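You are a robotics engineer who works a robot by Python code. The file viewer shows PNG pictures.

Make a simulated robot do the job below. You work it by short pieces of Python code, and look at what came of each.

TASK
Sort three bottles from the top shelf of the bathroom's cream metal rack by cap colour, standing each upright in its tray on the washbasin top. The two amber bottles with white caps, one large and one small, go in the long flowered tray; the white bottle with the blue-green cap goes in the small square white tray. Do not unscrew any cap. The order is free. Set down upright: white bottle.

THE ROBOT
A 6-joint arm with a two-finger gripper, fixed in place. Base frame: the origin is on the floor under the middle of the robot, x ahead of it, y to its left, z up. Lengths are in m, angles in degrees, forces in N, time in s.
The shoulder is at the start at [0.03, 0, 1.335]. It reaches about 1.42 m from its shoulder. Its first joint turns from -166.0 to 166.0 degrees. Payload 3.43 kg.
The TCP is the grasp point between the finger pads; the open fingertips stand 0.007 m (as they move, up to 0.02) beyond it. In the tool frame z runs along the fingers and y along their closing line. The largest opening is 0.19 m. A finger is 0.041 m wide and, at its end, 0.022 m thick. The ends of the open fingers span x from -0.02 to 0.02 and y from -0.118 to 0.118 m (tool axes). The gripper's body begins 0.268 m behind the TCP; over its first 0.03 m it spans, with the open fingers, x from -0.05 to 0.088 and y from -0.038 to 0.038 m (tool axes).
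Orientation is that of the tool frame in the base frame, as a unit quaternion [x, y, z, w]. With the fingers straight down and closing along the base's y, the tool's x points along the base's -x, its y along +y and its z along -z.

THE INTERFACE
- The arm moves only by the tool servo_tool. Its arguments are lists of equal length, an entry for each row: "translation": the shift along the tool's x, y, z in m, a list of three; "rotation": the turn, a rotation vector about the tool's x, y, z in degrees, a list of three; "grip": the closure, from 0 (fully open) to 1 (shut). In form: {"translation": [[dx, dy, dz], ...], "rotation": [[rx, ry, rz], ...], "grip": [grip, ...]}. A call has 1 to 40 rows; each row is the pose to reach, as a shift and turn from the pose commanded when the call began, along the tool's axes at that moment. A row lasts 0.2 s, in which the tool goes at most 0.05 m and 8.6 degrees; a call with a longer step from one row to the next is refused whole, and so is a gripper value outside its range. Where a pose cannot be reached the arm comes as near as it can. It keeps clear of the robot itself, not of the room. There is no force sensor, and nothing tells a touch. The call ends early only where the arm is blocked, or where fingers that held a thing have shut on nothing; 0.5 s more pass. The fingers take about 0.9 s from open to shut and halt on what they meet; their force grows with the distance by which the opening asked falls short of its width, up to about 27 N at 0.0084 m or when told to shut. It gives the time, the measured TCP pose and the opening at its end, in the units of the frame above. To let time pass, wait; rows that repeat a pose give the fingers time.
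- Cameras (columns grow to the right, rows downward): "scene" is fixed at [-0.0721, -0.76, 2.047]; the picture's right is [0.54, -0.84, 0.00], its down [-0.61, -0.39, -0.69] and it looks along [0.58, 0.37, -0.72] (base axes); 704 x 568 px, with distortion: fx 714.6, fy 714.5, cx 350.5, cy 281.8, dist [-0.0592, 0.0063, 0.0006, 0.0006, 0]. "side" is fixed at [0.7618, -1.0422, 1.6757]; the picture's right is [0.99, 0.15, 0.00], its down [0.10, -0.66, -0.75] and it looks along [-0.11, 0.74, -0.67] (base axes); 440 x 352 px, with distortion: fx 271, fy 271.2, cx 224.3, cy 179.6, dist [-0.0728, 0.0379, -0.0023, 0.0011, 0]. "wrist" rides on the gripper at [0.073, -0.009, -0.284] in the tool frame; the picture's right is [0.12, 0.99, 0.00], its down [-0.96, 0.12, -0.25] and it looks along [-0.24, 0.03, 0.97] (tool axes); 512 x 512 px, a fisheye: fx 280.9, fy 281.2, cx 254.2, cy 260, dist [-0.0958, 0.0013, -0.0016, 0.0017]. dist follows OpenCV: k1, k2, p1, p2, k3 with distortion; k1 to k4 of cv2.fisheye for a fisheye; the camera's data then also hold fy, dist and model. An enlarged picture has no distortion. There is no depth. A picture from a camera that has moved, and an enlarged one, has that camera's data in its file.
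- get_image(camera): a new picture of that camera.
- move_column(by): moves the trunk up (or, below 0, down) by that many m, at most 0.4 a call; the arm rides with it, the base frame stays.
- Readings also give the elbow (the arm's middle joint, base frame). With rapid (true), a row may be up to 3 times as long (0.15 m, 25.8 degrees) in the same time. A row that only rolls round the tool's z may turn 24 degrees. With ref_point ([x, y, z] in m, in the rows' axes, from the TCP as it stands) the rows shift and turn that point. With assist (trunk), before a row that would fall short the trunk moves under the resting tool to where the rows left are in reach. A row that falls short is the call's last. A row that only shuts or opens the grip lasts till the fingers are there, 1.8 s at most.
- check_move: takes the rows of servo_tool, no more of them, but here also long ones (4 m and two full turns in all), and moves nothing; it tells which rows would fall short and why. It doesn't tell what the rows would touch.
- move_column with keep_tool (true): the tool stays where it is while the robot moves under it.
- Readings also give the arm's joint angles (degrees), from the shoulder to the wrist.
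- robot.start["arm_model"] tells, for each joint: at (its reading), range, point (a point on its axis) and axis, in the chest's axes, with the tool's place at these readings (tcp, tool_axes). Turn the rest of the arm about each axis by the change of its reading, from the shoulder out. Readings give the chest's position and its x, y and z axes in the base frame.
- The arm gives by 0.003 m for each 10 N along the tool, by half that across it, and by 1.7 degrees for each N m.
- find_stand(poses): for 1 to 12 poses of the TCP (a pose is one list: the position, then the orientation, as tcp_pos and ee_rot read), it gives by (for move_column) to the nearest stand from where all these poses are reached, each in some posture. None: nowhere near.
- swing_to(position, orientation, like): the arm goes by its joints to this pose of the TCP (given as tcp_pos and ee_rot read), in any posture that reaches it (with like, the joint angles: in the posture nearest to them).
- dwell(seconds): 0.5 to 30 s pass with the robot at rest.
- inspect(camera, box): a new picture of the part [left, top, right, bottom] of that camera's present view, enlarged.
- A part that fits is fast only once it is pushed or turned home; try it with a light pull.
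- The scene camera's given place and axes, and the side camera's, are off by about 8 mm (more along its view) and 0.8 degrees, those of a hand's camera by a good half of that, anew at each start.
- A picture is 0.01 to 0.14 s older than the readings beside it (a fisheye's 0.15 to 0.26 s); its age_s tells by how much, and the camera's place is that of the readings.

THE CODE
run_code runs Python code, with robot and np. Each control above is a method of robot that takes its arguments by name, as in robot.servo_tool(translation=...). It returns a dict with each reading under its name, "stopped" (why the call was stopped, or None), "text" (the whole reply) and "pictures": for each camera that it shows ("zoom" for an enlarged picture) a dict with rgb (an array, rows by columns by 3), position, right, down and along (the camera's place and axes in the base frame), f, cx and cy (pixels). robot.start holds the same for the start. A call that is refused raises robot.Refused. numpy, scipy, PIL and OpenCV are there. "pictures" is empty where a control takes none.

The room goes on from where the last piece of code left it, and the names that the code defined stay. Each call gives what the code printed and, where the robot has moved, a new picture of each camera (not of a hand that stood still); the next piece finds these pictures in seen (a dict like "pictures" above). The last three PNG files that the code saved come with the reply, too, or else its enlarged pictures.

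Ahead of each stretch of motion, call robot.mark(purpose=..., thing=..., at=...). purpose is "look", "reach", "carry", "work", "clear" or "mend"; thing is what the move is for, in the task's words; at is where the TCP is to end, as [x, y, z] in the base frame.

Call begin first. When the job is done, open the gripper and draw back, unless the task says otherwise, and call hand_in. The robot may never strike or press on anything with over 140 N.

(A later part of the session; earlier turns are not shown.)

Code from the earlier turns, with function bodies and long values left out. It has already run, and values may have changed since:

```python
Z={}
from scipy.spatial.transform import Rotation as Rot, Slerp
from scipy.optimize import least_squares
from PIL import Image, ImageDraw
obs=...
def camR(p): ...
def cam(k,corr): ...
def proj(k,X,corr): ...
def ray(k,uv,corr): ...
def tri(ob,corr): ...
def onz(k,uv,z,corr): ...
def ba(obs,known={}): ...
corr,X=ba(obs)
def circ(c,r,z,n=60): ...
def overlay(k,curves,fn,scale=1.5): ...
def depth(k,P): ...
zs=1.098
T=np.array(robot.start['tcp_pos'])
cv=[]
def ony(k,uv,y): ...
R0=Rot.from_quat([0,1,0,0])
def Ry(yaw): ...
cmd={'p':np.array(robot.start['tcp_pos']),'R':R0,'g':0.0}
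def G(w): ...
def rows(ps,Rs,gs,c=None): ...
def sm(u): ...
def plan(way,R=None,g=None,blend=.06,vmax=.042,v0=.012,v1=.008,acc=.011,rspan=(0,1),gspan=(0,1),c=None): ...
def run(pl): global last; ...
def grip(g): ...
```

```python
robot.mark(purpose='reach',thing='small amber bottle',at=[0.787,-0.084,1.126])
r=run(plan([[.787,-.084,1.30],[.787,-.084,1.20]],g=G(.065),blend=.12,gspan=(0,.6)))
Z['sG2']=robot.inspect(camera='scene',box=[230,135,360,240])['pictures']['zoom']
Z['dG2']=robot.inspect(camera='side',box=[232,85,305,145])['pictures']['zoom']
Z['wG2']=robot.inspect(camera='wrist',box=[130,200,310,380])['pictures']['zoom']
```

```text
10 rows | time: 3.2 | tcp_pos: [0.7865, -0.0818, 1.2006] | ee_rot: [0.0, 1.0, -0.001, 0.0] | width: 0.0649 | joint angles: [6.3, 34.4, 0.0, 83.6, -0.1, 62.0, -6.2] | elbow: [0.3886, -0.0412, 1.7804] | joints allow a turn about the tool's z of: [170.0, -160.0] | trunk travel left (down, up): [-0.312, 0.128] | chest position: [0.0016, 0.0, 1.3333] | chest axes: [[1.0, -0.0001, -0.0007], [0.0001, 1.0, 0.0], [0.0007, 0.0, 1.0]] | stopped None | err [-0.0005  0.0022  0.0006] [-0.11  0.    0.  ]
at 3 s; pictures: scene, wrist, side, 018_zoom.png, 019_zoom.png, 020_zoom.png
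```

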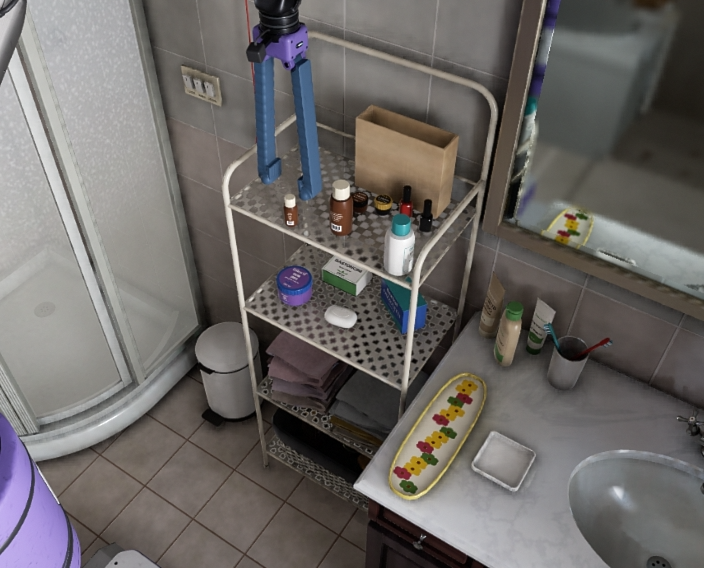

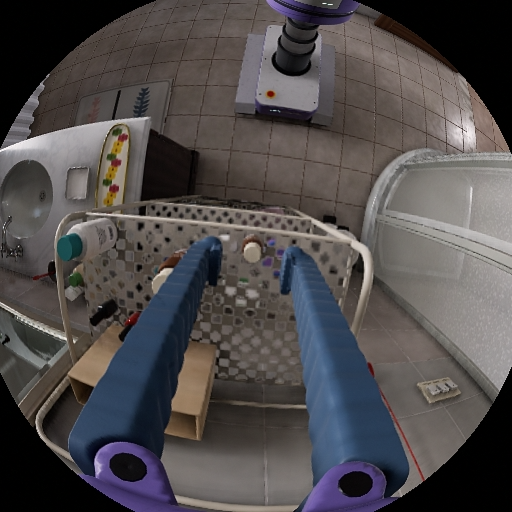

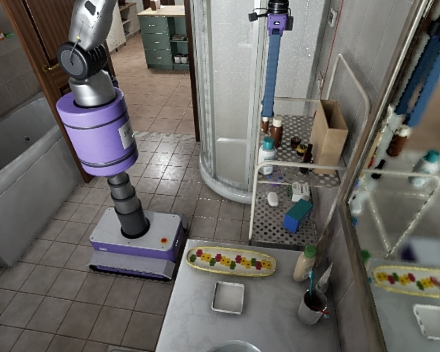

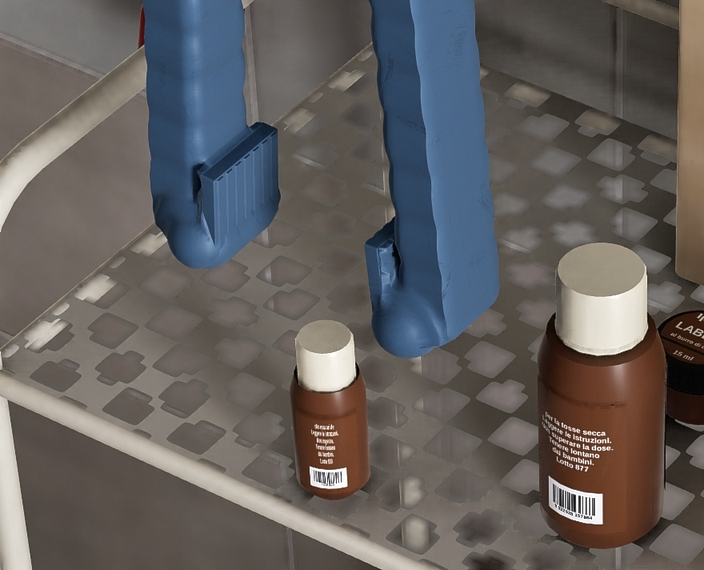

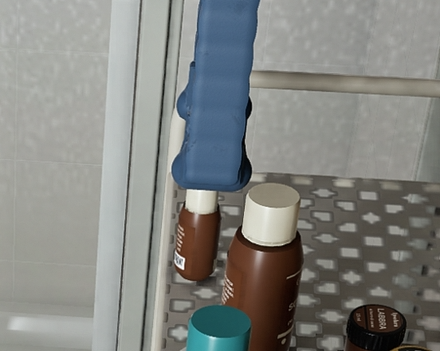

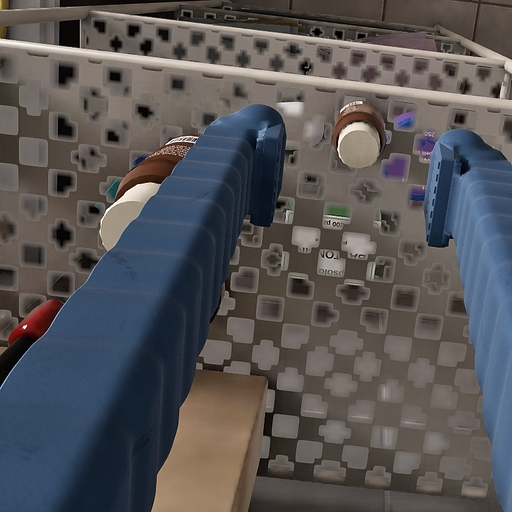

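```python
Z['w3']=robot.inspect(camera='wrist',box=[50,112,160,222])['pictures']['zoom']
Z['w4']=robot.inspect(camera='wrist',box=[45,195,135,285])['pictures']['zoom']
for k in ['w3','w4','wG2']: print(k,Z[k]['f'],Z[k]['cx'],Z[k]['cy'],Z[k]['position'])
print(proj('wG2',X['S'],corr),proj('w4',X['W'],corr))
for i in range(1,14): print(i,proj('w3',X['f%d'%i],corr).round(1))
T=np.array(last['tcp_pos'])
print('pad tops',tri({'sG2':(278,130),'wG2':(427,243)},corr)-T,tri({'sG2':(214,180),'wG2':(437,167)},corr)-T,tri({'sG2':(364,242),'wG2':(280,141)},corr)-T)
```

```text
w3 585.4 720.1 558.6 [ 0.7138 -0.0924  1.4836]
w4 863.7 910.9 344.7 [ 0.7138 -0.0924  1.4836]
wG2 677.5 362.3 161.9 [ 0.7138 -0.0924  1.4836]
[361.25343803 145.0664041 ] [168.47820646 299.29752217]
1 [359.1 221.2]
2 [382.1 242.8]
3 [371.4 260.7]
4 [368.5 278. ]
5 [356.7 295.2]
6 [374.8 315.1]
7 [367.3 331.9]
8 [362.8 348.9]
9 [354.9 365.1]
10 [379.5 384.9]
11 [373.7 401. ]
12 [364.5 416.2]
13 [375.9 434.4]
pad tops [0.02120582 0.02842363 0.02721912] [-0.01160791  0.02947936  0.0256142 ] [-0.01360607 -0.03426987  0.02689141]
at 3 s; pictures: 022_zoom.png, 023_zoom.png
```

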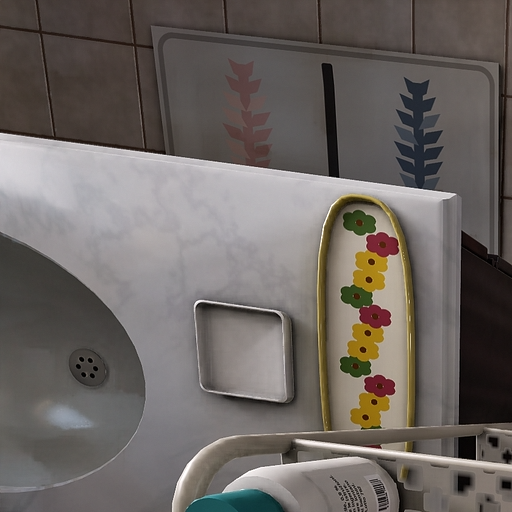

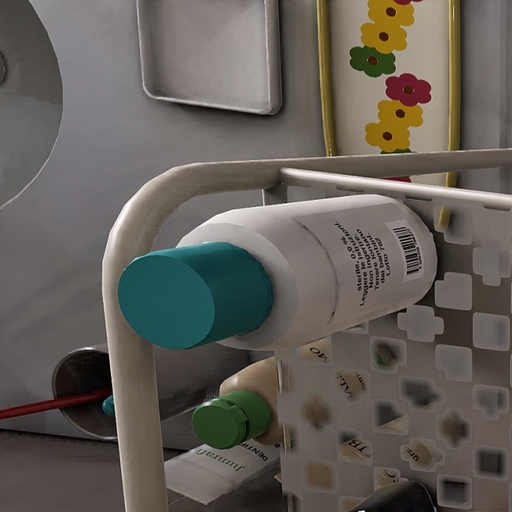

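```python
obs['S']['wG2']=(359,147);obs['W']['w4']=(166.5,301.5)
for n,uv in zip(range(1,13),[(358.5,222.5),(381.5,244),(371,262),(368,279.5),(356,297),(374.5,316.5),(367,333),(362.5,350),(354.5,366.5),(379,386),(373.5,402),(364,417.5)]): obs['f%d'%n]['w3']=uv
pads=[(np.array(last['tcp_pos']),Rot.from_quat(last['ee_rot']),[((-1,1),{'sG2':(278,130),'wG2':(427,243)}),((1,1),{'sG2':(214,180),'wG2':(437,167)}),((1,-1),{'sG2':(364,242),'wG2':(280,141)}),((-1,-1),{'wG2':(272,224)})])]
def ba(obs,pads,show=('f1','f5','f11','f16','L','S','W')):
    c0=corr.copy(); names=list(obs)
    X0=np.array([tri(obs[n],c0) for n in names]);m=len(pads)
    sg=np.array([[.004,.004,.007]+[np.radians(.46)]*3]*2+[[.0025,.0025,.004]+[np.radians(.28)]*3])
    def res(x):
        c=x[:18].reshape(3,6);Y=x[18:].reshape(-1,3);X=dict(zip(names,Y));r=list((c/sg).ravel())
        for n in obs:
            for k,uv in obs[n].items(): r+=list((proj(k,X[n],c)-uv)/(1.5 if n[0]=='f' else 0.9))
        for (T,R,L),h in zip(pads,Y[len(names):]):
            for s,ob in L:
                for k,uv in ob.items(): r+=list((proj(k,T+R.apply(h*[s[0],s[1],1]),c)-uv)/2.5)
        return np.array(r)
    s=least_squares(res,np.r_[c0.ravel(),X0.ravel(),[.016,.03,-.026]*m],x_scale=0.003)
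    sd=np.sqrt(np.diag(np.linalg.inv(s.jac.T@s.jac)))[18:].reshape(-1,3)
    c=s.x[:18].reshape(3,6);Y=s.x[18:].reshape(-1,3);X=dict(zip(names,Y))
    for i,n in enumerate(names):
        if n in show: print(n,X[n].round(4),'sd',sd[i].round(4),{k:(proj(k,X[n],c)-uv).round(1).tolist() for k,uv in obs[n].items()})
    print('pads',Y[len(names):].round(4),'cost',s.cost);print(np.c_[c[:,:3].round(4),np.degrees(c[:,3:]).round(2)])
    return c,X
corr,X=ba(obs,pads)
```

```text
f1 [ 0.5615 -0.5044  0.7826] sd [0.0023 0.0024 0.0043] {'s2': [-0.1, 0.1], 'd2': [0.3, -0.1], 'w2': [-0.3, 0.1], 'w3': [0.2, -0.2]}
f5 [ 0.6368 -0.5094  0.7821] sd [0.0022 0.0024 0.0043] {'s2': [0.3, -0.0], 'd2': [0.5, -0.1], 'w2': [-0.0, -0.1], 'w3': [0.5, -0.7]}
f11 [ 0.7494 -0.4925  0.783 ] sd [0.0021 0.0023 0.0045] {'s2': [-0.1, 0.1], 'd2': [0.1, -0.1], 'w2': [-0.2, 0.2], 'w3': [0.1, -0.2]}
f16 [ 0.8434 -0.4968  0.7832] sd [0.0024 0.0024 0.0052] {'s2': [-0.1, -0.3], 'd2': [-0.3, 0.5]}
L [ 0.823  -0.1751  1.2049] sd [0.0009 0.0008 0.0037] {'s1': [0.1, -0.9], 'd1': [-0.1, 0.6], 'w1': [-1.7, 1.5], 'sS': [-1.0, 0.6], 'dB': [-0.0, 0.3]}
S [ 0.783  -0.0818  1.1604] sd [0.0008 0.0006 0.0039] {'s1': [0.0, 0.2], 'd1': [0.5, 0.3], 'w1': [0.0, -0.7], 'sS': [-0.2, -0.3], 'dB': [0.1, -0.1], 'wG2': [-0.2, 0.0]}
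W [ 0.7936 -0.3233  1.2099] sd [0.0009 0.0011 0.0033] {'s1': [0.2, -0.1], 'd1': [-0.2, 0.3], 'sW': [-0.1, 0.3], 'dB': [-0.7, -0.4], 'w4': [-0.0, 0.6]}
pads [[ 0.0173  0.0317 -0.0255]] cost 28.74804626019548
[[ 0.0018 -0.0001 -0.0018  0.15    0.37   -0.55  ]
 [-0.0041 -0.001   0.0037  0.08    0.48    0.59  ]
 [ 0.0058 -0.0048 -0.0027 -0.03   -0.24   -0.26  ]]
at 3 s; pictures: none, as the robot has not moved
```

```python
robot.mark(purpose='reach',thing='small amber bottle',at=[0.7835,-0.082,1.124])
r=run(plan([[.7838,-.084,1.124]],vmax=.025))
if abs(r['tcp_pos'][1]+.082)<.003 and not r['stopped']:
    r=grip(1.0)
Z['sG3']=robot.inspect(camera='scene',box=[230,150,360,255])['pictures']['zoom']
Z['dG3']=robot.inspect(camera='side',box=[232,95,305,155])['pictures']['zoom']
Z['wG3']=robot.inspect(camera='wrist',box=[205,215,305,315])['pictures']['zoom']
```

```text
6 rows | time: 4.8 | tcp_pos: [0.7826, -0.0844, 1.1248] | ee_rot: [0.0, 1.0, -0.001, -0.001] | width: 0.0649 | joint angles: [6.3, 37.5, 0.0, 88.7, -0.1, 53.8, -6.2] | elbow: [0.408, -0.0418, 1.7595] | joints allow a turn about the tool's z of: [170.0, -160.0] | trunk travel left (down, up): [-0.312, 0.128] | chest position: [0.0028, -0.0005, 1.3331] | chest axes: [[1.0, -0.0001, -0.0012], [0.0001, 1.0, 0.0], [0.0012, 0.0, 1.0]] | stopped None | err [-0.0012 -0.0004  0.0008] [-0.11  0.11  0.  ]
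1 rows | time: 5.5 | tcp_pos: [0.7808, -0.0838, 1.1253] | ee_rot: [0.0, 1.0, -0.001, -0.001] | width: 0.0277 | joint angles: [6.3, 37.4, 0.0, 88.7, -0.1, 53.9, -6.2] | elbow: [0.408, -0.0418, 1.7595] | joints allow a turn about the tool's z of: [170.0, -160.0] | trunk travel left (down, up): [-0.312, 0.128] | chest position: [0.0025, -0.0005, 1.3331] | chest axes: [[1.0, 0.0, -0.001], [0.0, 1.0, 0.0], [0.001, 0.0, 1.0]] | stopped None | err [-0.003   0.0002  0.0013] [-0.11  0.11  0.  ]
at 6 s; pictures: scene, wrist, side, 026_zoom.png, 027_zoom.png, 028_zoom.png
```

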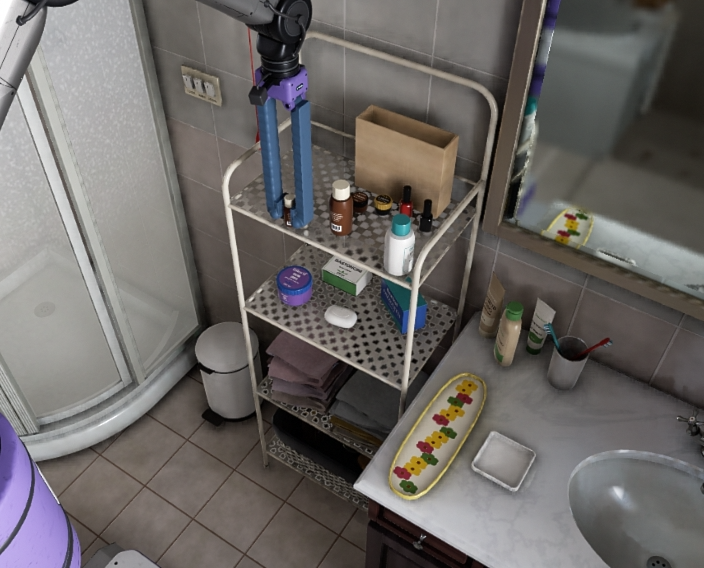

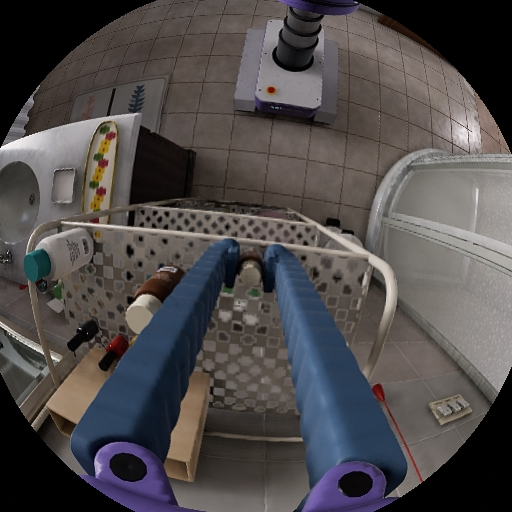

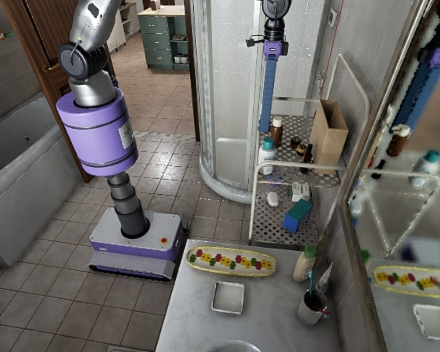

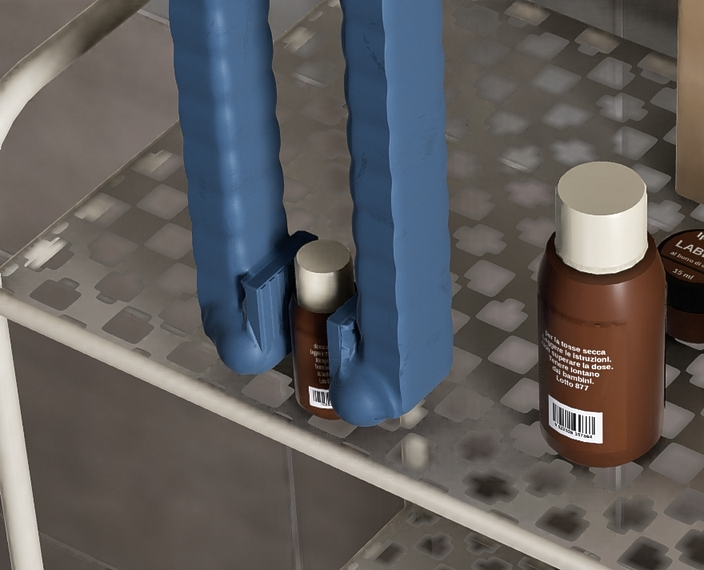

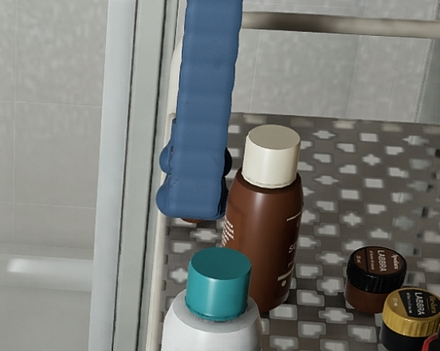

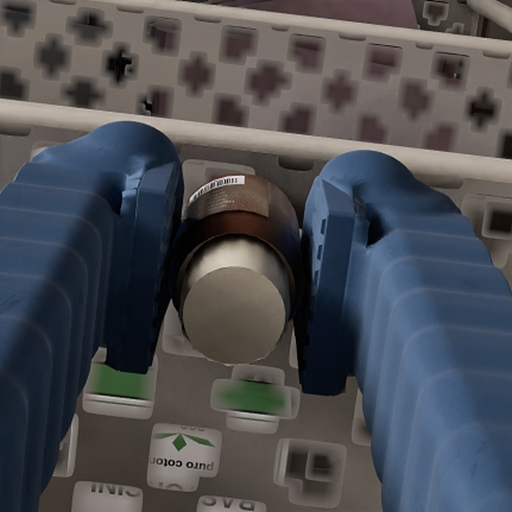

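```python
robot.mark(purpose='carry',thing='small amber bottle',at=[0.65,-0.497,0.815])
r=run(plan([[.7838,-.084,1.18],[.68,-.10,1.18],[.65,-.497,1.02],[.65,-.497,.84]],blend=[.04,.08,.12]))
Z['sP1']=robot.inspect(camera='scene',box=[370,390,500,495])['pictures']['zoom']
Z['dP1']=robot.inspect(camera='side',box=[180,220,255,280])['pictures']['zoom']
Z['wP1']=robot.inspect(camera='wrist',box=[130,130,370,370])['pictures']['zoom']
```

```text
21 rows | time: 10.1 | tcp_pos: [0.6492, -0.4954, 0.8414] | ee_rot: [0.0, 1.0, -0.001, -0.001] | width: 0.0277 | joint angles: [38.7, 59.2, 0.0, 86.4, -0.2, 34.4, -38.5] | elbow: [0.4289, -0.3189, 1.5874] | joints allow a turn about the tool's z of: [210.0, -130.0] | trunk travel left (down, up): [-0.312, 0.128] | chest position: [0.0026, -0.0008, 1.3331] | chest axes: [[1.0, 0.0, -0.001], [0.0, 1.0, 0.0002], [0.001, -0.0002, 1.0]] | stopped None | err [-0.0008  0.0016  0.0014] [-0.11  0.11  0.  ]
at 10 s; pictures: scene, wrist, side, 031_zoom.png, 032_zoom.png, 033_zoom.png
```

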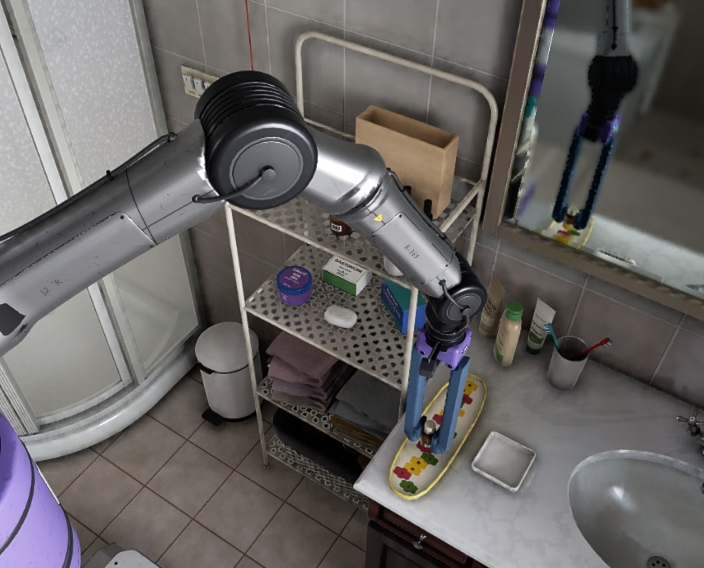

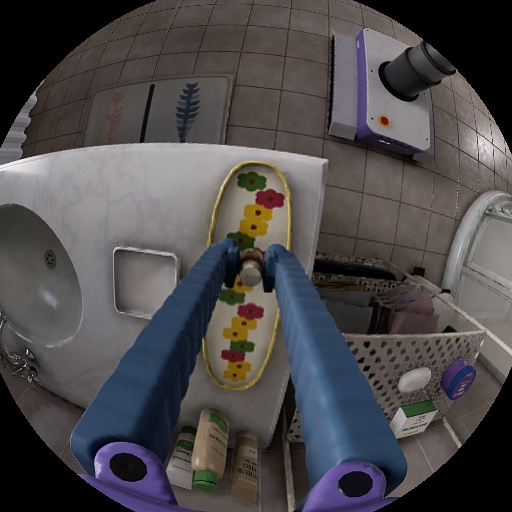

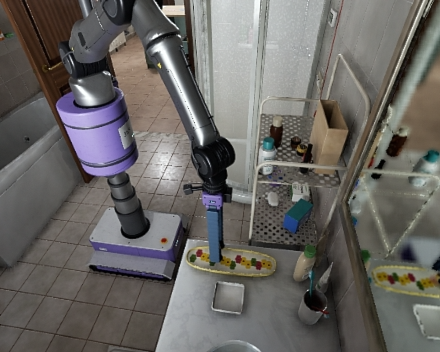

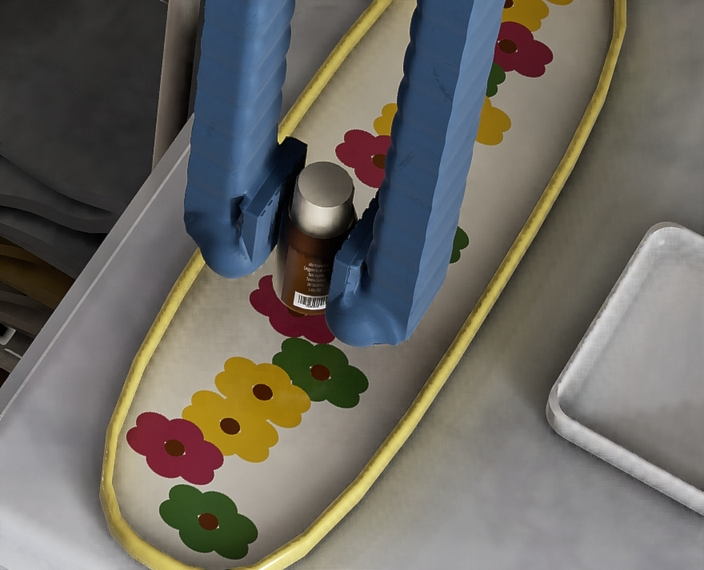

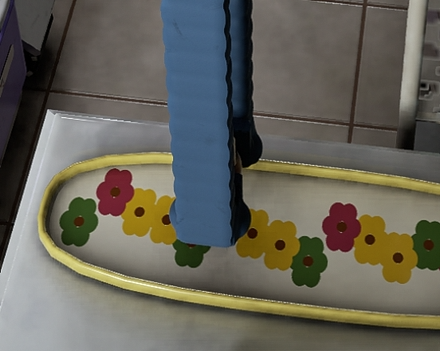

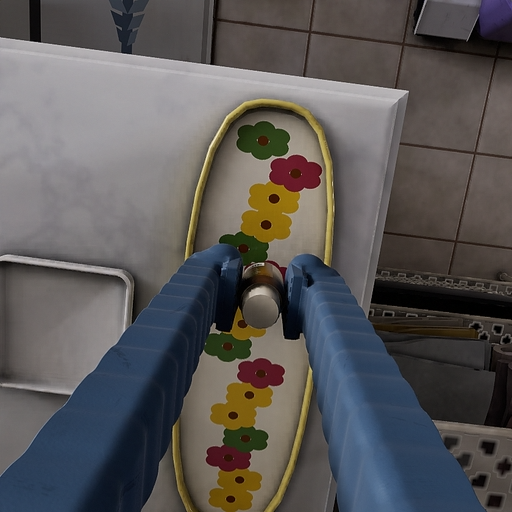

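```python
for n,uv in {1:(263,140),2:(295.5,173.5),3:(274,198.5),4:(266,224.5),9:(228,346.5),10:(260.5,373.5),11:(249,395),12:(233,415),13:(245.5,439),14:(228,457.5),15:(239.5,480.5),16:(230.5,498)}.items(): obs['f%d'%n]['wP1']=uv
for n,uv in {1:(208.5,521.5),2:(174.5,447.5),3:(230,426),4:(262.5,392),5:(320,372.5),14:(507.5,46)}.items(): obs['f%d'%n]['sP1']=uv
for n,uv in {1:(79,222),2:(115,192),3:(141,212.5),7:(253,233.5),8:(280,245),9:(308,261.5),10:(342,226),11:(370,240),12:(398,258)}.items(): obs['f%d'%n]['dP1']=uv
obs['Sheld']={'sP1':(325,185),'wP1':(260.5,311)}
obs['Sgr']={'sG3':(323,257),'wG3':(233,315)}
corr,X=ba(obs,pads,show=('f1','f3','f5','f6','f7','f9','f11','f16','L','S','W','Sheld','Sgr'))
print(X['Sheld']-last['tcp_pos'],X['Sgr']-[.7817,-.0841,1.125])
```

```text
f1 [ 0.558  -0.5057  0.7796] sd [0.0009 0.0007 0.0032] {'s2': [0.0, 0.2], 'd2': [0.2, 0.2], 'w2': [-0.5, -0.2], 'w3': [0.2, -0.2], 'wP1': [-0.3, 0.2], 'sP1': [-0.2, 0.3], 'dP1': [0.6, -0.7]}
f3 [ 0.5961 -0.4934  0.7789] sd [0.0009 0.0007 0.0032] {'s2': [0.5, -0.1], 'd2': [-0.8, -0.3], 'w2': [0.5, 0.6], 'w3': [0.2, -0.1], 'wP1': [-0.2, 0.3], 'sP1': [0.0, 0.2], 'dP1': [-0.3, -0.2]}
f5 [ 0.6337 -0.5108  0.779 ] sd [0.0011 0.0007 0.0033] {'s2': [0.3, -0.3], 'd2': [0.5, 0.0], 'w2': [-0.1, -0.3], 'w3': [0.5, -0.7], 'sP1': [0.0, 0.1]}
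f6 [ 0.6522 -0.4906  0.7797] sd [0.0011 0.0009 0.0034] {'s2': [0.1, 0.2], 'd2': [0.2, -0.3], 'w2': [-0.1, 0.3], 'w3': [0.2, -0.4]}
f7 [ 0.6712 -0.4996  0.7796] sd [0.001  0.0008 0.0033] {'s2': [0.3, -0.2], 'd2': [-0.1, -0.1], 'w2': [0.2, 0.0], 'w3': [0.2, -0.1], 'dP1': [-0.2, 0.1]}
f9 [ 0.709  -0.5146  0.7796] sd [0.001  0.0008 0.0033] {'s2': [-0.1, -0.1], 'd2': [0.4, 0.2], 'w2': [-0.1, -0.3], 'w3': [0.5, -0.6], 'wP1': [-0.4, 0.1], 'dP1': [0.2, -0.2]}
f11 [ 0.7466 -0.4942  0.7796] sd [0.0011 0.0008 0.0033] {'s2': [-0.0, -0.1], 'd2': [0.2, -0.0], 'w2': [-0.2, 0.1], 'w3': [0.2, -0.2], 'wP1': [0.1, 0.1], 'dP1': [-0.2, 0.2]}
f16 [ 0.8406 -0.4989  0.7793] sd [0.0018 0.001  0.0038] {'s2': [-0.2, 0.1], 'd2': [-0.5, 0.7], 'wP1': [0.3, 0.7]}
L [ 0.8227 -0.1759  1.2023] sd [0.0008 0.0006 0.0031] {'s1': [0.1, -0.9], 'd1': [-0.1, 0.6], 'w1': [-1.8, 1.7], 'sS': [-1.0, 0.7], 'dB': [-0.0, 0.2]}
S [ 0.7829 -0.0819  1.1576] sd [0.0007 0.0006 0.0031] {'s1': [-0.2, 0.3], 'd1': [0.6, 0.3], 'w1': [0.1, -0.5], 'sS': [-0.5, -0.1], 'dB': [0.2, -0.1], 'wG2': [-0.9, 0.4]}
W [ 0.7926 -0.3247  1.2077] sd [0.0007 0.0006 0.0029] {'s1': [0.2, -0.2], 'd1': [-0.3, 0.3], 'sW': [0.0, 0.2], 'dB': [-0.9, -0.3], 'w4': [0.1, 0.6]}
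Sheld [ 0.6491 -0.495   0.8727] sd [0.0012 0.0006 0.0036] {'sP1': [-0.2, 0.0], 'wP1': [-0.2, 0.1]}
Sgr [ 0.7831 -0.0818  1.1567] sd [0.0006 0.0005 0.0031] {'sG3': [1.0, -0.4], 'wG3': [0.4, -0.4]}
pads [[ 0.0173  0.0318 -0.0229]] cost 33.73821807136147
[[ 0.0008 -0.0004 -0.0054  0.01    0.42   -0.37  ]
 [-0.0066  0.0003  0.0025  0.04    0.52    0.86  ]
 [ 0.0064 -0.0051 -0.0025  0.08   -0.29   -0.09  ]]
[-0.00013542  0.00040959  0.03125143] [0.00139075 0.00234527 0.03166193]
at 10 s; pictures: none, as the robot has not moved
```

```python
r=run(plan([[.65,-.498,.8128]],vmax=.012,v1=.004,acc=.006))
Z['sP2']=robot.inspect(camera='scene',box=[370,390,500,495])['pictures']['zoom']
Z['wP2']=robot.inspect(camera='wrist',box=[205,215,305,315])['pictures']['zoom']
```

```text
4 rows | time: 11.2 | tcp_pos: [0.6486, -0.4982, 0.8189] | ee_rot: [0.0, 1.0, 0.0, -0.001] | width: 0.0277 | joint angles: [38.9, 61.1, 0.0, 85.6, 0.0, 33.4, -38.9] | elbow: [0.4343, -0.3266, 1.5698] | joints allow a turn about the tool's z of: [210.0, -130.0] | trunk travel left (down, up): [-0.312, 0.128] | chest position: [0.0005, 0.0002, 1.3333] | chest axes: [[1.0, 0.0, -0.0002], [0.0, 1.0, -0.0004], [0.0002, 0.0004, 1.0]] | stopped None | err [-0.0014 -0.0002  0.0061] [0.   0.11 0.  ]
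at 11 s; pictures: scene, wrist, side, 036_zoom.png, 037_zoom.png
```

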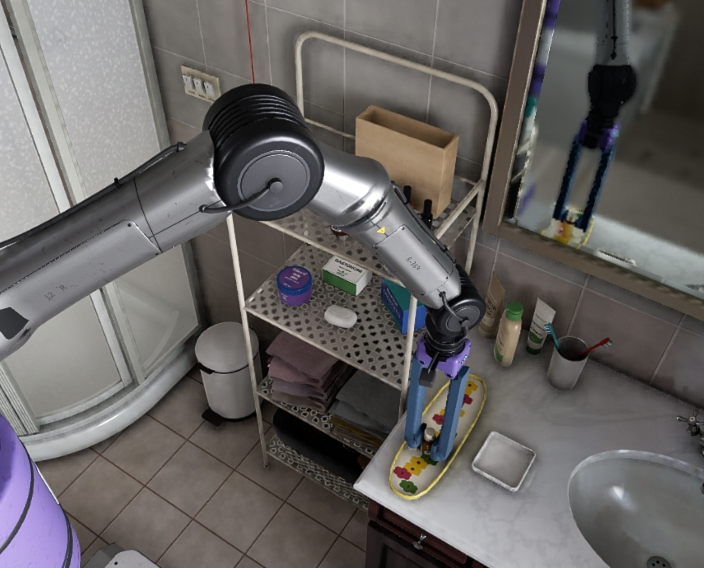

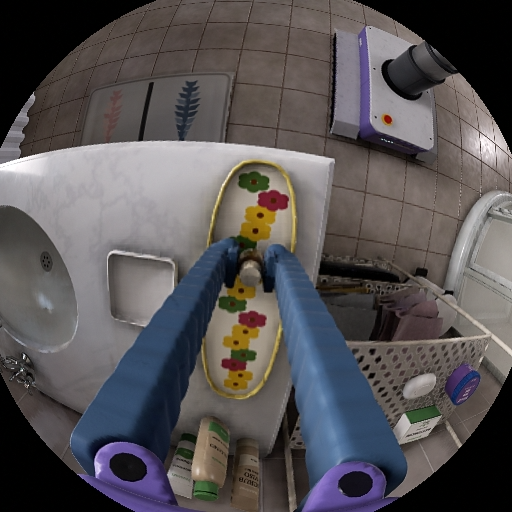

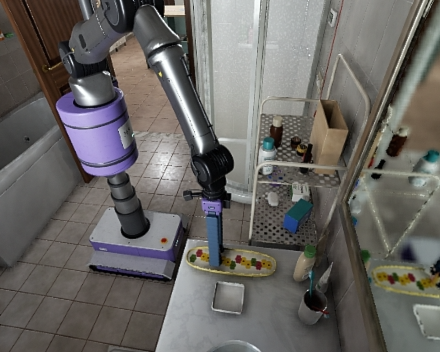

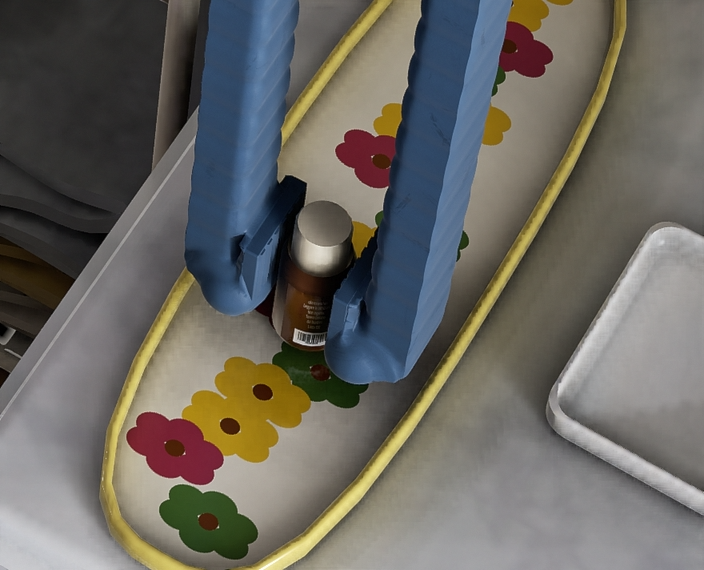

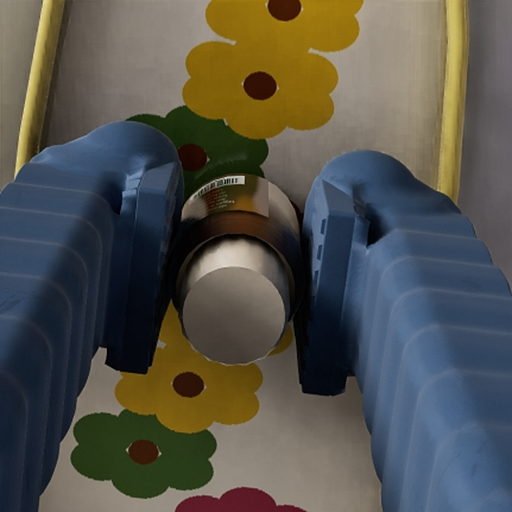

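```python
def release(ease,w,ztop):
    p=cmd['p']+[0,0,ease];c={'p':p,'R':cmd['R'],'g':G(w)}
    ps,Rs,gs=plan([[p[0],p[1],ztop]],c=c,v1=.04)
    pre=([p],[cmd['R']],[cmd['g']]) if ease>0 else ([],[],[])
    return run((pre[0]+[p]+list(ps),pre[1]+[cmd['R']]+Rs,pre[2]+[G(w)]+gs))
robot.mark(purpose='clear',thing='small amber bottle',at=[0.65,-0.498,0.90])
r=release(.004,.06,.90)
if not r['stopped']:
    robot.mark(purpose='reach',thing='large amber bottle',at=[0.823,-0.176,1.145])
    r=run(plan([[.65,-.498,1.02],[.68,-.23,1.29],[.824,-.177,1.30],[.824,-.177,1.24]],g=G(.085),blend=[.1,.1,.05],v0=.03,gspan=(.1,.5)))
Z['sG4']=robot.inspect(camera='scene',box=[275,135,405,240])['pictures']['zoom']
Z['wG4']=robot.inspect(camera='wrist',box=[180,190,330,340])['pictures']['zoom']
Z['sP3']=robot.inspect(camera='scene',box=[370,390,500,495])['pictures']['zoom']
print(proj('wG4',X['L'],corr))
```

```text
6 rows | time: 13.1 | tcp_pos: [0.6478, -0.4977, 0.9008] | ee_rot: [0.0, 1.0, -0.001, 0.0] | width: 0.0601 | joint angles: [38.9, 54.6, 0.0, 87.3, 0.0, 38.0, -38.9] | elbow: [0.4152, -0.3091, 1.6306] | joints allow a turn about the tool's z of: [210.0, -130.0] | trunk travel left (down, up): [-0.312, 0.128] | chest position: [0.0014, 0.0002, 1.3336] | chest axes: [[1.0, 0.0, -0.0009], [0.0, 1.0, 0.0003], [0.0009, -0.0003, 1.0]] | stopped None | err [-0.0022  0.0003  0.0008] [-0.11  0.    0.  ]
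20 rows | time: 17.5 | tcp_pos: [0.8239, -0.1756, 1.2426] | ee_rot: [0.001, 1.0, -0.001, -0.001] | width: 0.0846 | joint angles: [12.5, 38.5, 0.0, 70.0, -0.1, 71.6, -12.4] | elbow: [0.4108, -0.0842, 1.754] | joints allow a turn about the tool's z of: [180.0, -160.0] | trunk travel left (down, up): [-0.312, 0.128] | chest position: [0.0016, 0.0006, 1.3336] | chest axes: [[1.0, 0.0, -0.001], [0.0, 1.0, 0.0], [0.001, 0.0, 1.0]] | stopped None | err [-0.0001  0.0014  0.0026] [-0.11  0.11 -0.11]
[241.94051647 229.02611075]
at 17 s; pictures: scene, wrist, side, 041_zoom.png, 042_zoom.png, 043_zoom.png
```

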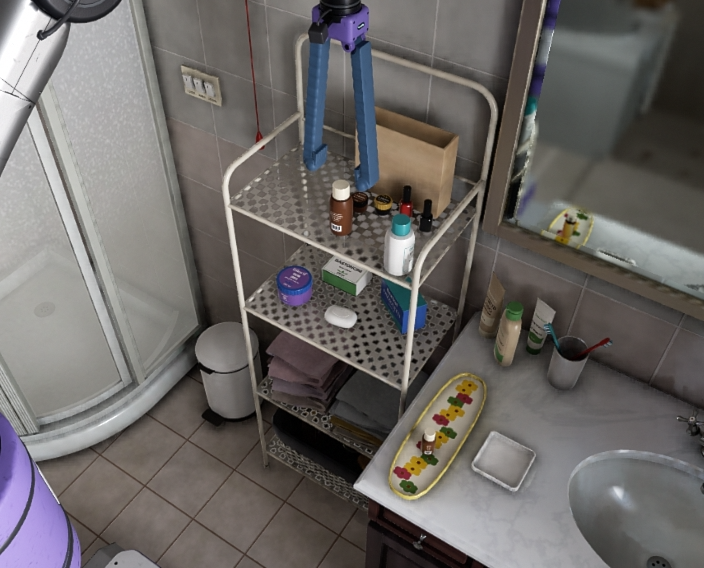

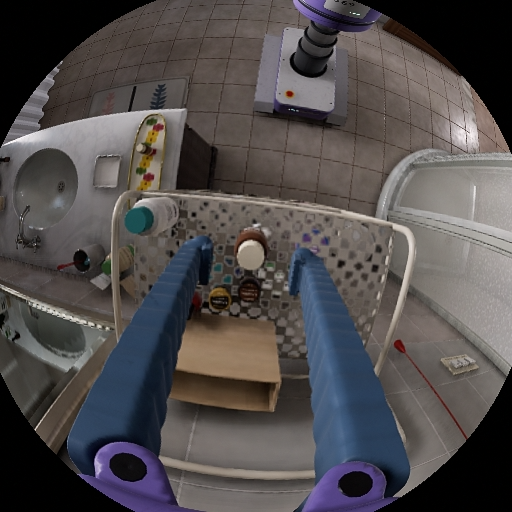

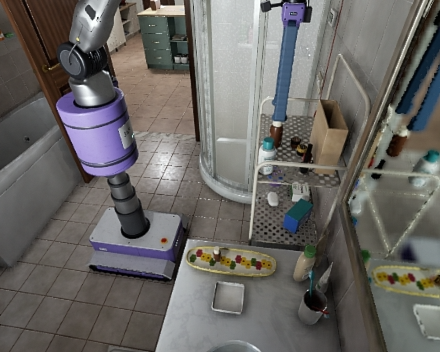

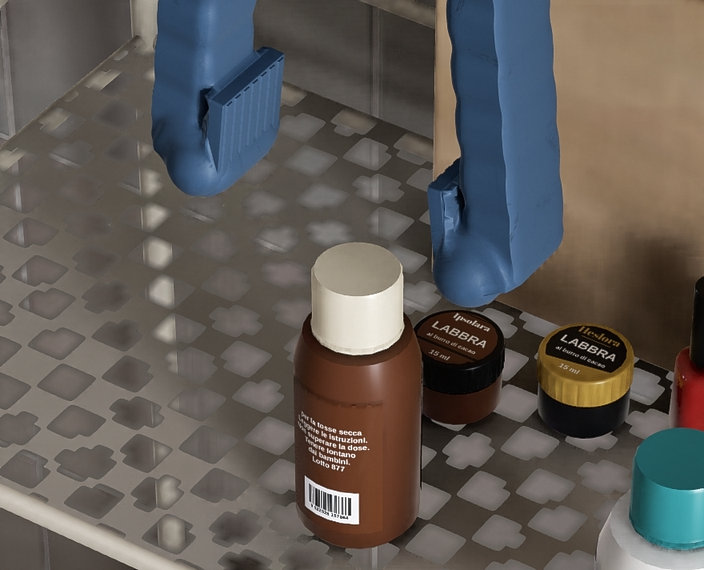

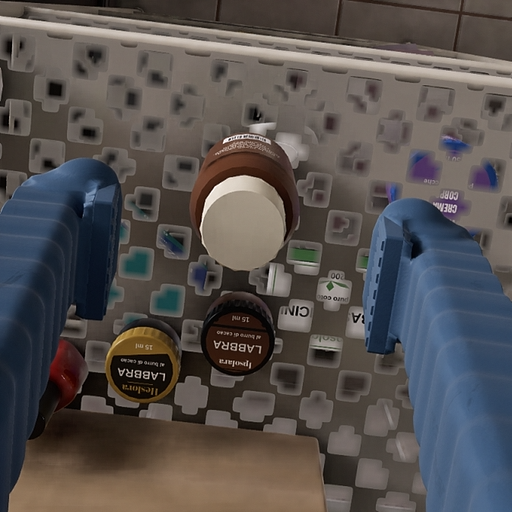

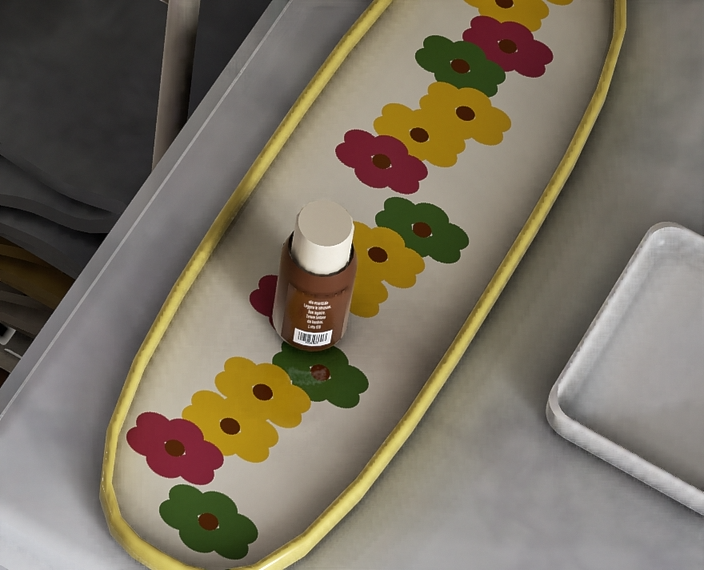

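```python
robot.mark(purpose='reach',thing='large amber bottle',at=[0.823,-0.176,1.141])
r=run(plan([[.824,-.176,1.14]],vmax=.028))
if abs(r['tcp_pos'][1]+.1755)<.003 and not r['stopped']:
    r=grip(1.0)
zL=r['tcp_pos'][2]
Z['sG5']=robot.inspect(camera='scene',box=[275,150,405,255])['pictures']['zoom']
Z['wG5']=robot.inspect(camera='wrist',box=[180,200,330,350])['pictures']['zoom']
```

```text
6 rows | time: 19.0 | tcp_pos: [0.8248, -0.1748, 1.1414] | ee_rot: [0.0, 1.0, 0.0, -0.002] | width: 0.0846 | joint angles: [12.5, 42.2, 0.0, 76.8, -0.1, 61.2, -12.4] | elbow: [0.4369, -0.0874, 1.7289] | joints allow a turn about the tool's z of: [180.0, -160.0] | trunk travel left (down, up): [-0.312, 0.128] | chest position: [0.0018, 0.0006, 1.3336] | chest axes: [[1.0, 0.0, -0.0013], [0.0, 1.0, 0.0], [0.0013, 0.0, 1.0]] | stopped None | err [0.0008 0.0012 0.0014] [0.   0.23 0.  ]
1 rows | time: 20.1 | tcp_pos: [0.8245, -0.1752, 1.1413] | ee_rot: [0.0, 1.0, -0.001, -0.003] | width: 0.0455 | joint angles: [12.5, 42.2, 0.0, 76.7, -0.1, 61.2, -12.3] | elbow: [0.4373, -0.0897, 1.7275] | joints allow a turn about the tool's z of: [180.0, -160.0] | trunk travel left (down, up): [-0.312, 0.128] | chest position: [0.0016, 0.0006, 1.3336] | chest axes: [[1.0, 0.0, -0.0011], [0.0, 1.0, 0.0], [0.0011, 0.0, 1.0]] | stopped None | err [0.0005 0.0008 0.0013] [-0.11  0.34  0.  ]
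at 20 s; pictures: scene, wrist, side, 047_zoom.png, 048_zoom.png
```

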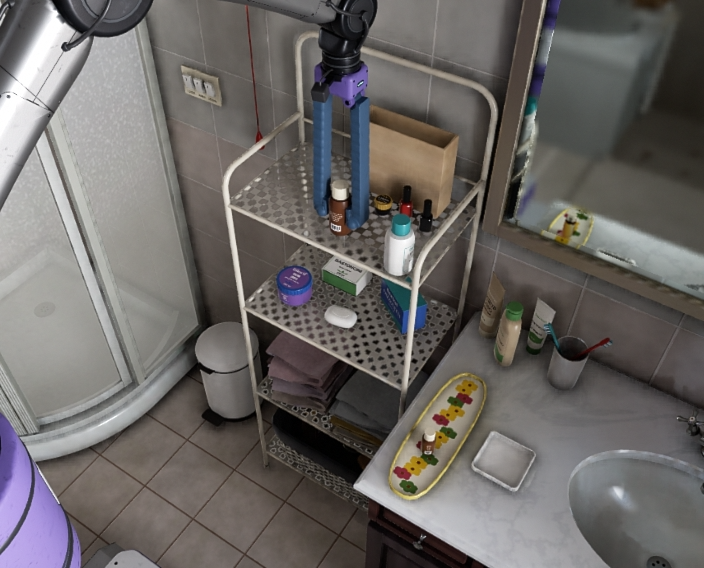

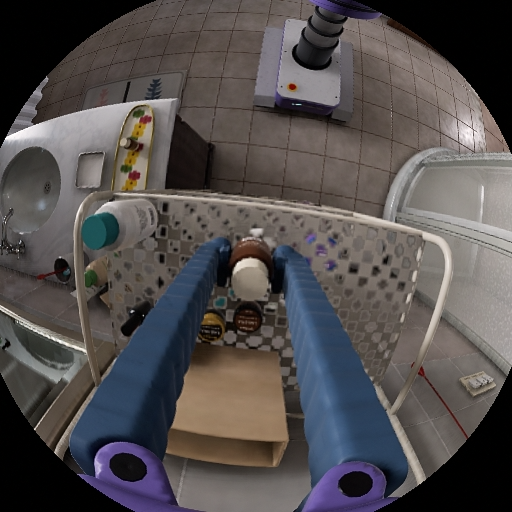

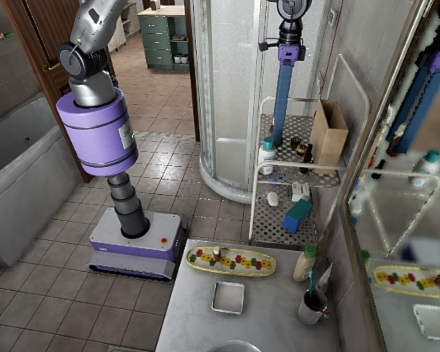

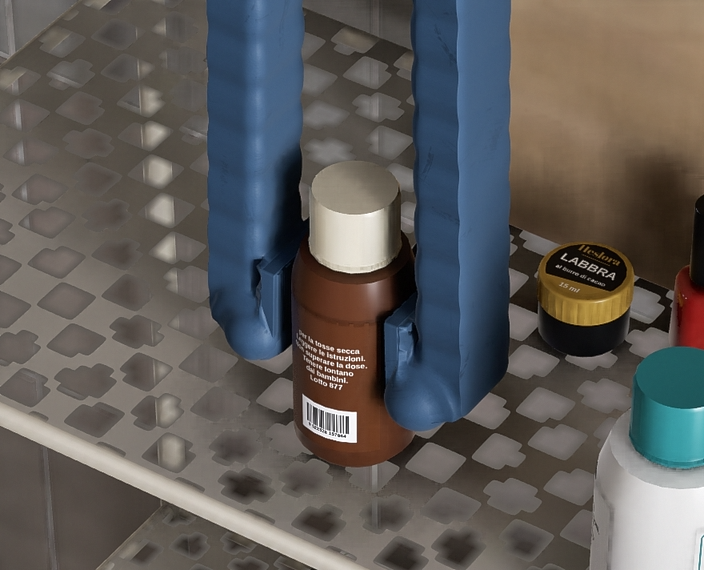

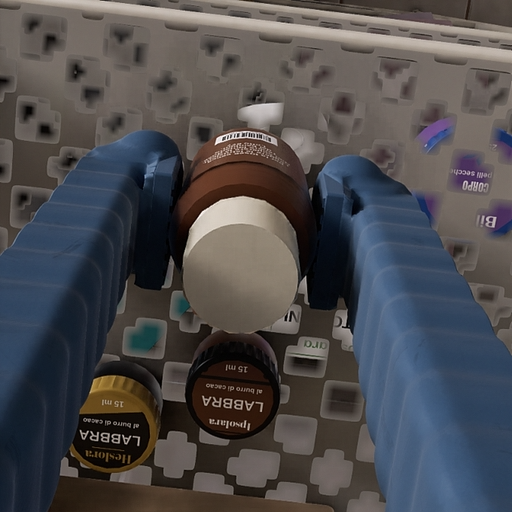

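```python
robot.mark(purpose='carry',thing='large amber bottle',at=[0.74,-0.499,0.835])
r=run(plan([[.824,-.176,1.20],[.67,-.21,1.20],[.68,-.47,1.08],[.74,-.5,.98],[.74,-.5,.8345]],blend=[.04,.08,.08,.06],v1=.003))
Z['sP4']=robot.inspect(camera='scene',box=[385,360,515,465])['pictures']['zoom']
Z['wP4']=robot.inspect(camera='wrist',box=[180,200,330,350])['pictures']['zoom']
Z['dP4']=robot.inspect(camera='side',box=[200,220,275,280])['pictures']['zoom']
```

```text
22 rows | time: 21.8 | tcp_pos: [0.6828, -0.2359, 1.1878] | ee_rot: [0.001, 1.0, 0.004, 0.004] | width: 0.0 | joint angles: [20.2, 28.5, 0.0, 96.4, 0.8, 54.8, -20.6] | elbow: [0.3221, -0.108, 1.8139] | joints allow a turn about the tool's z of: [190.0, -150.0] | trunk travel left (down, up): [-0.312, 0.128] | chest position: [0.0012, -0.0005, 1.3323] | chest axes: [[1.0, 0.0, -0.0009], [0.0, 1.0, 0.0008], [0.0009, -0.0008, 1.0]] | stopped in row 7: the held thing left the tool; the commanded pose is now the measured one | stopped stopped in row 7: the held thing left the tool; the commanded pose is now the measured one | err [-0.0572  0.2641  0.3533] [ 0.46 -0.46 -0.11]
at 22 s; pictures: scene, wrist, side, 051_zoom.png, 052_zoom.png, 053_zoom.png
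```

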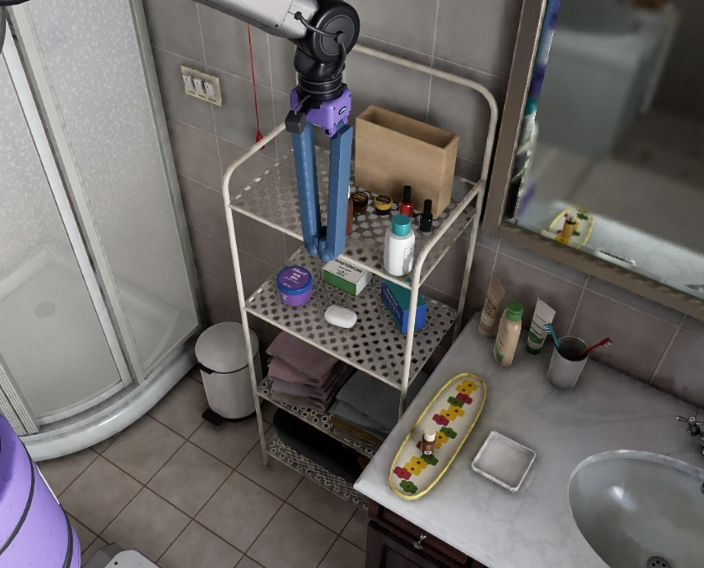

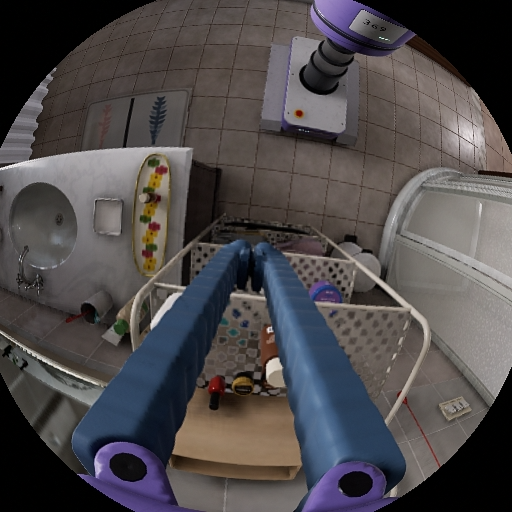

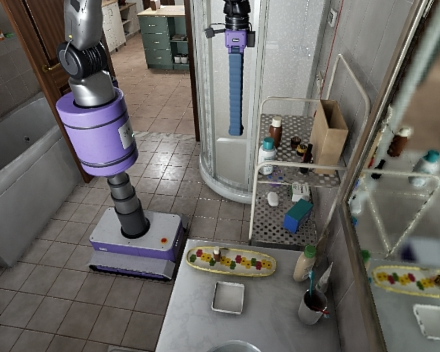

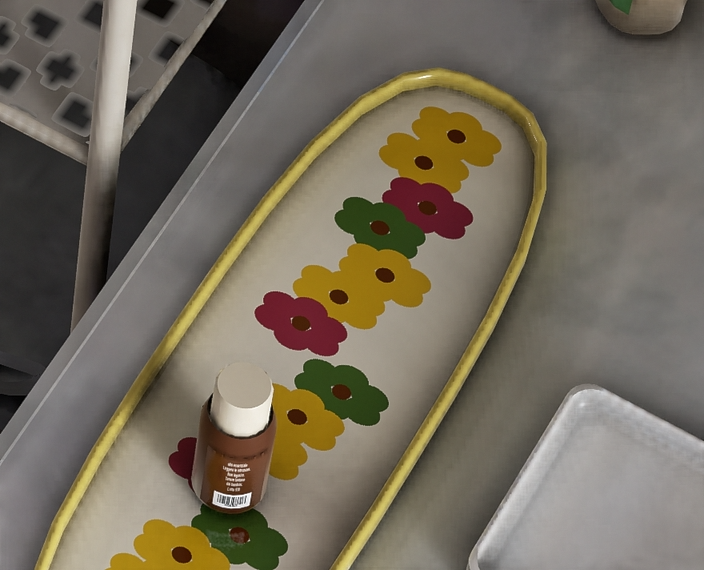

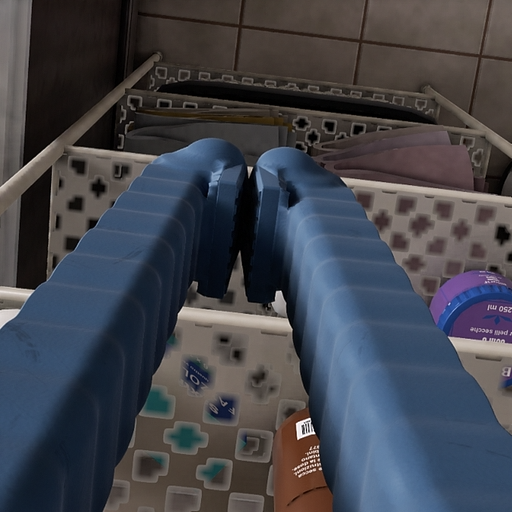

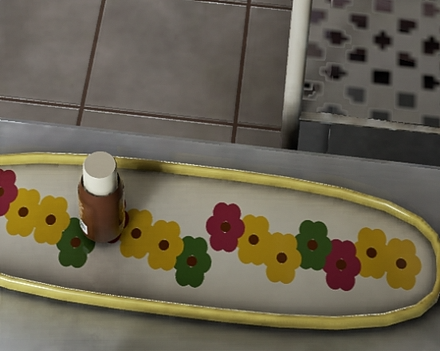

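```python
cmd.update(p=np.array(last['tcp_pos']),R=Rot.from_quat(last['ee_rot']),g=1.0)
Z['sM']=robot.inspect(camera='scene',box=[275,150,405,255])['pictures']['zoom']
Z['dM']=robot.inspect(camera='side',box=[240,110,313,176])['pictures']['zoom']
r=robot.inspect(camera='wrist',box=[195,300,315,420]);Z['wM']=r['pictures']['zoom'];print(r['text'])
for k in ['sM','dM','wM']:
    print(k,proj(k,X['L'],corr)); overlay(k,[circ(X['L'],.0163,X['L'][2]),circ(X['L'],.0228,1.092)],k+'.png',1.5 if k[0]=='s' else 2)
```

```text
3.36 times; it has an f, cx and cy of its own
sM [356.99409186 188.70522132]
dM [225.99937767  45.74514765]
wM [370.23039392 314.45094437]
at 22 s; pictures: sM.png, dM.png, wM.png
```

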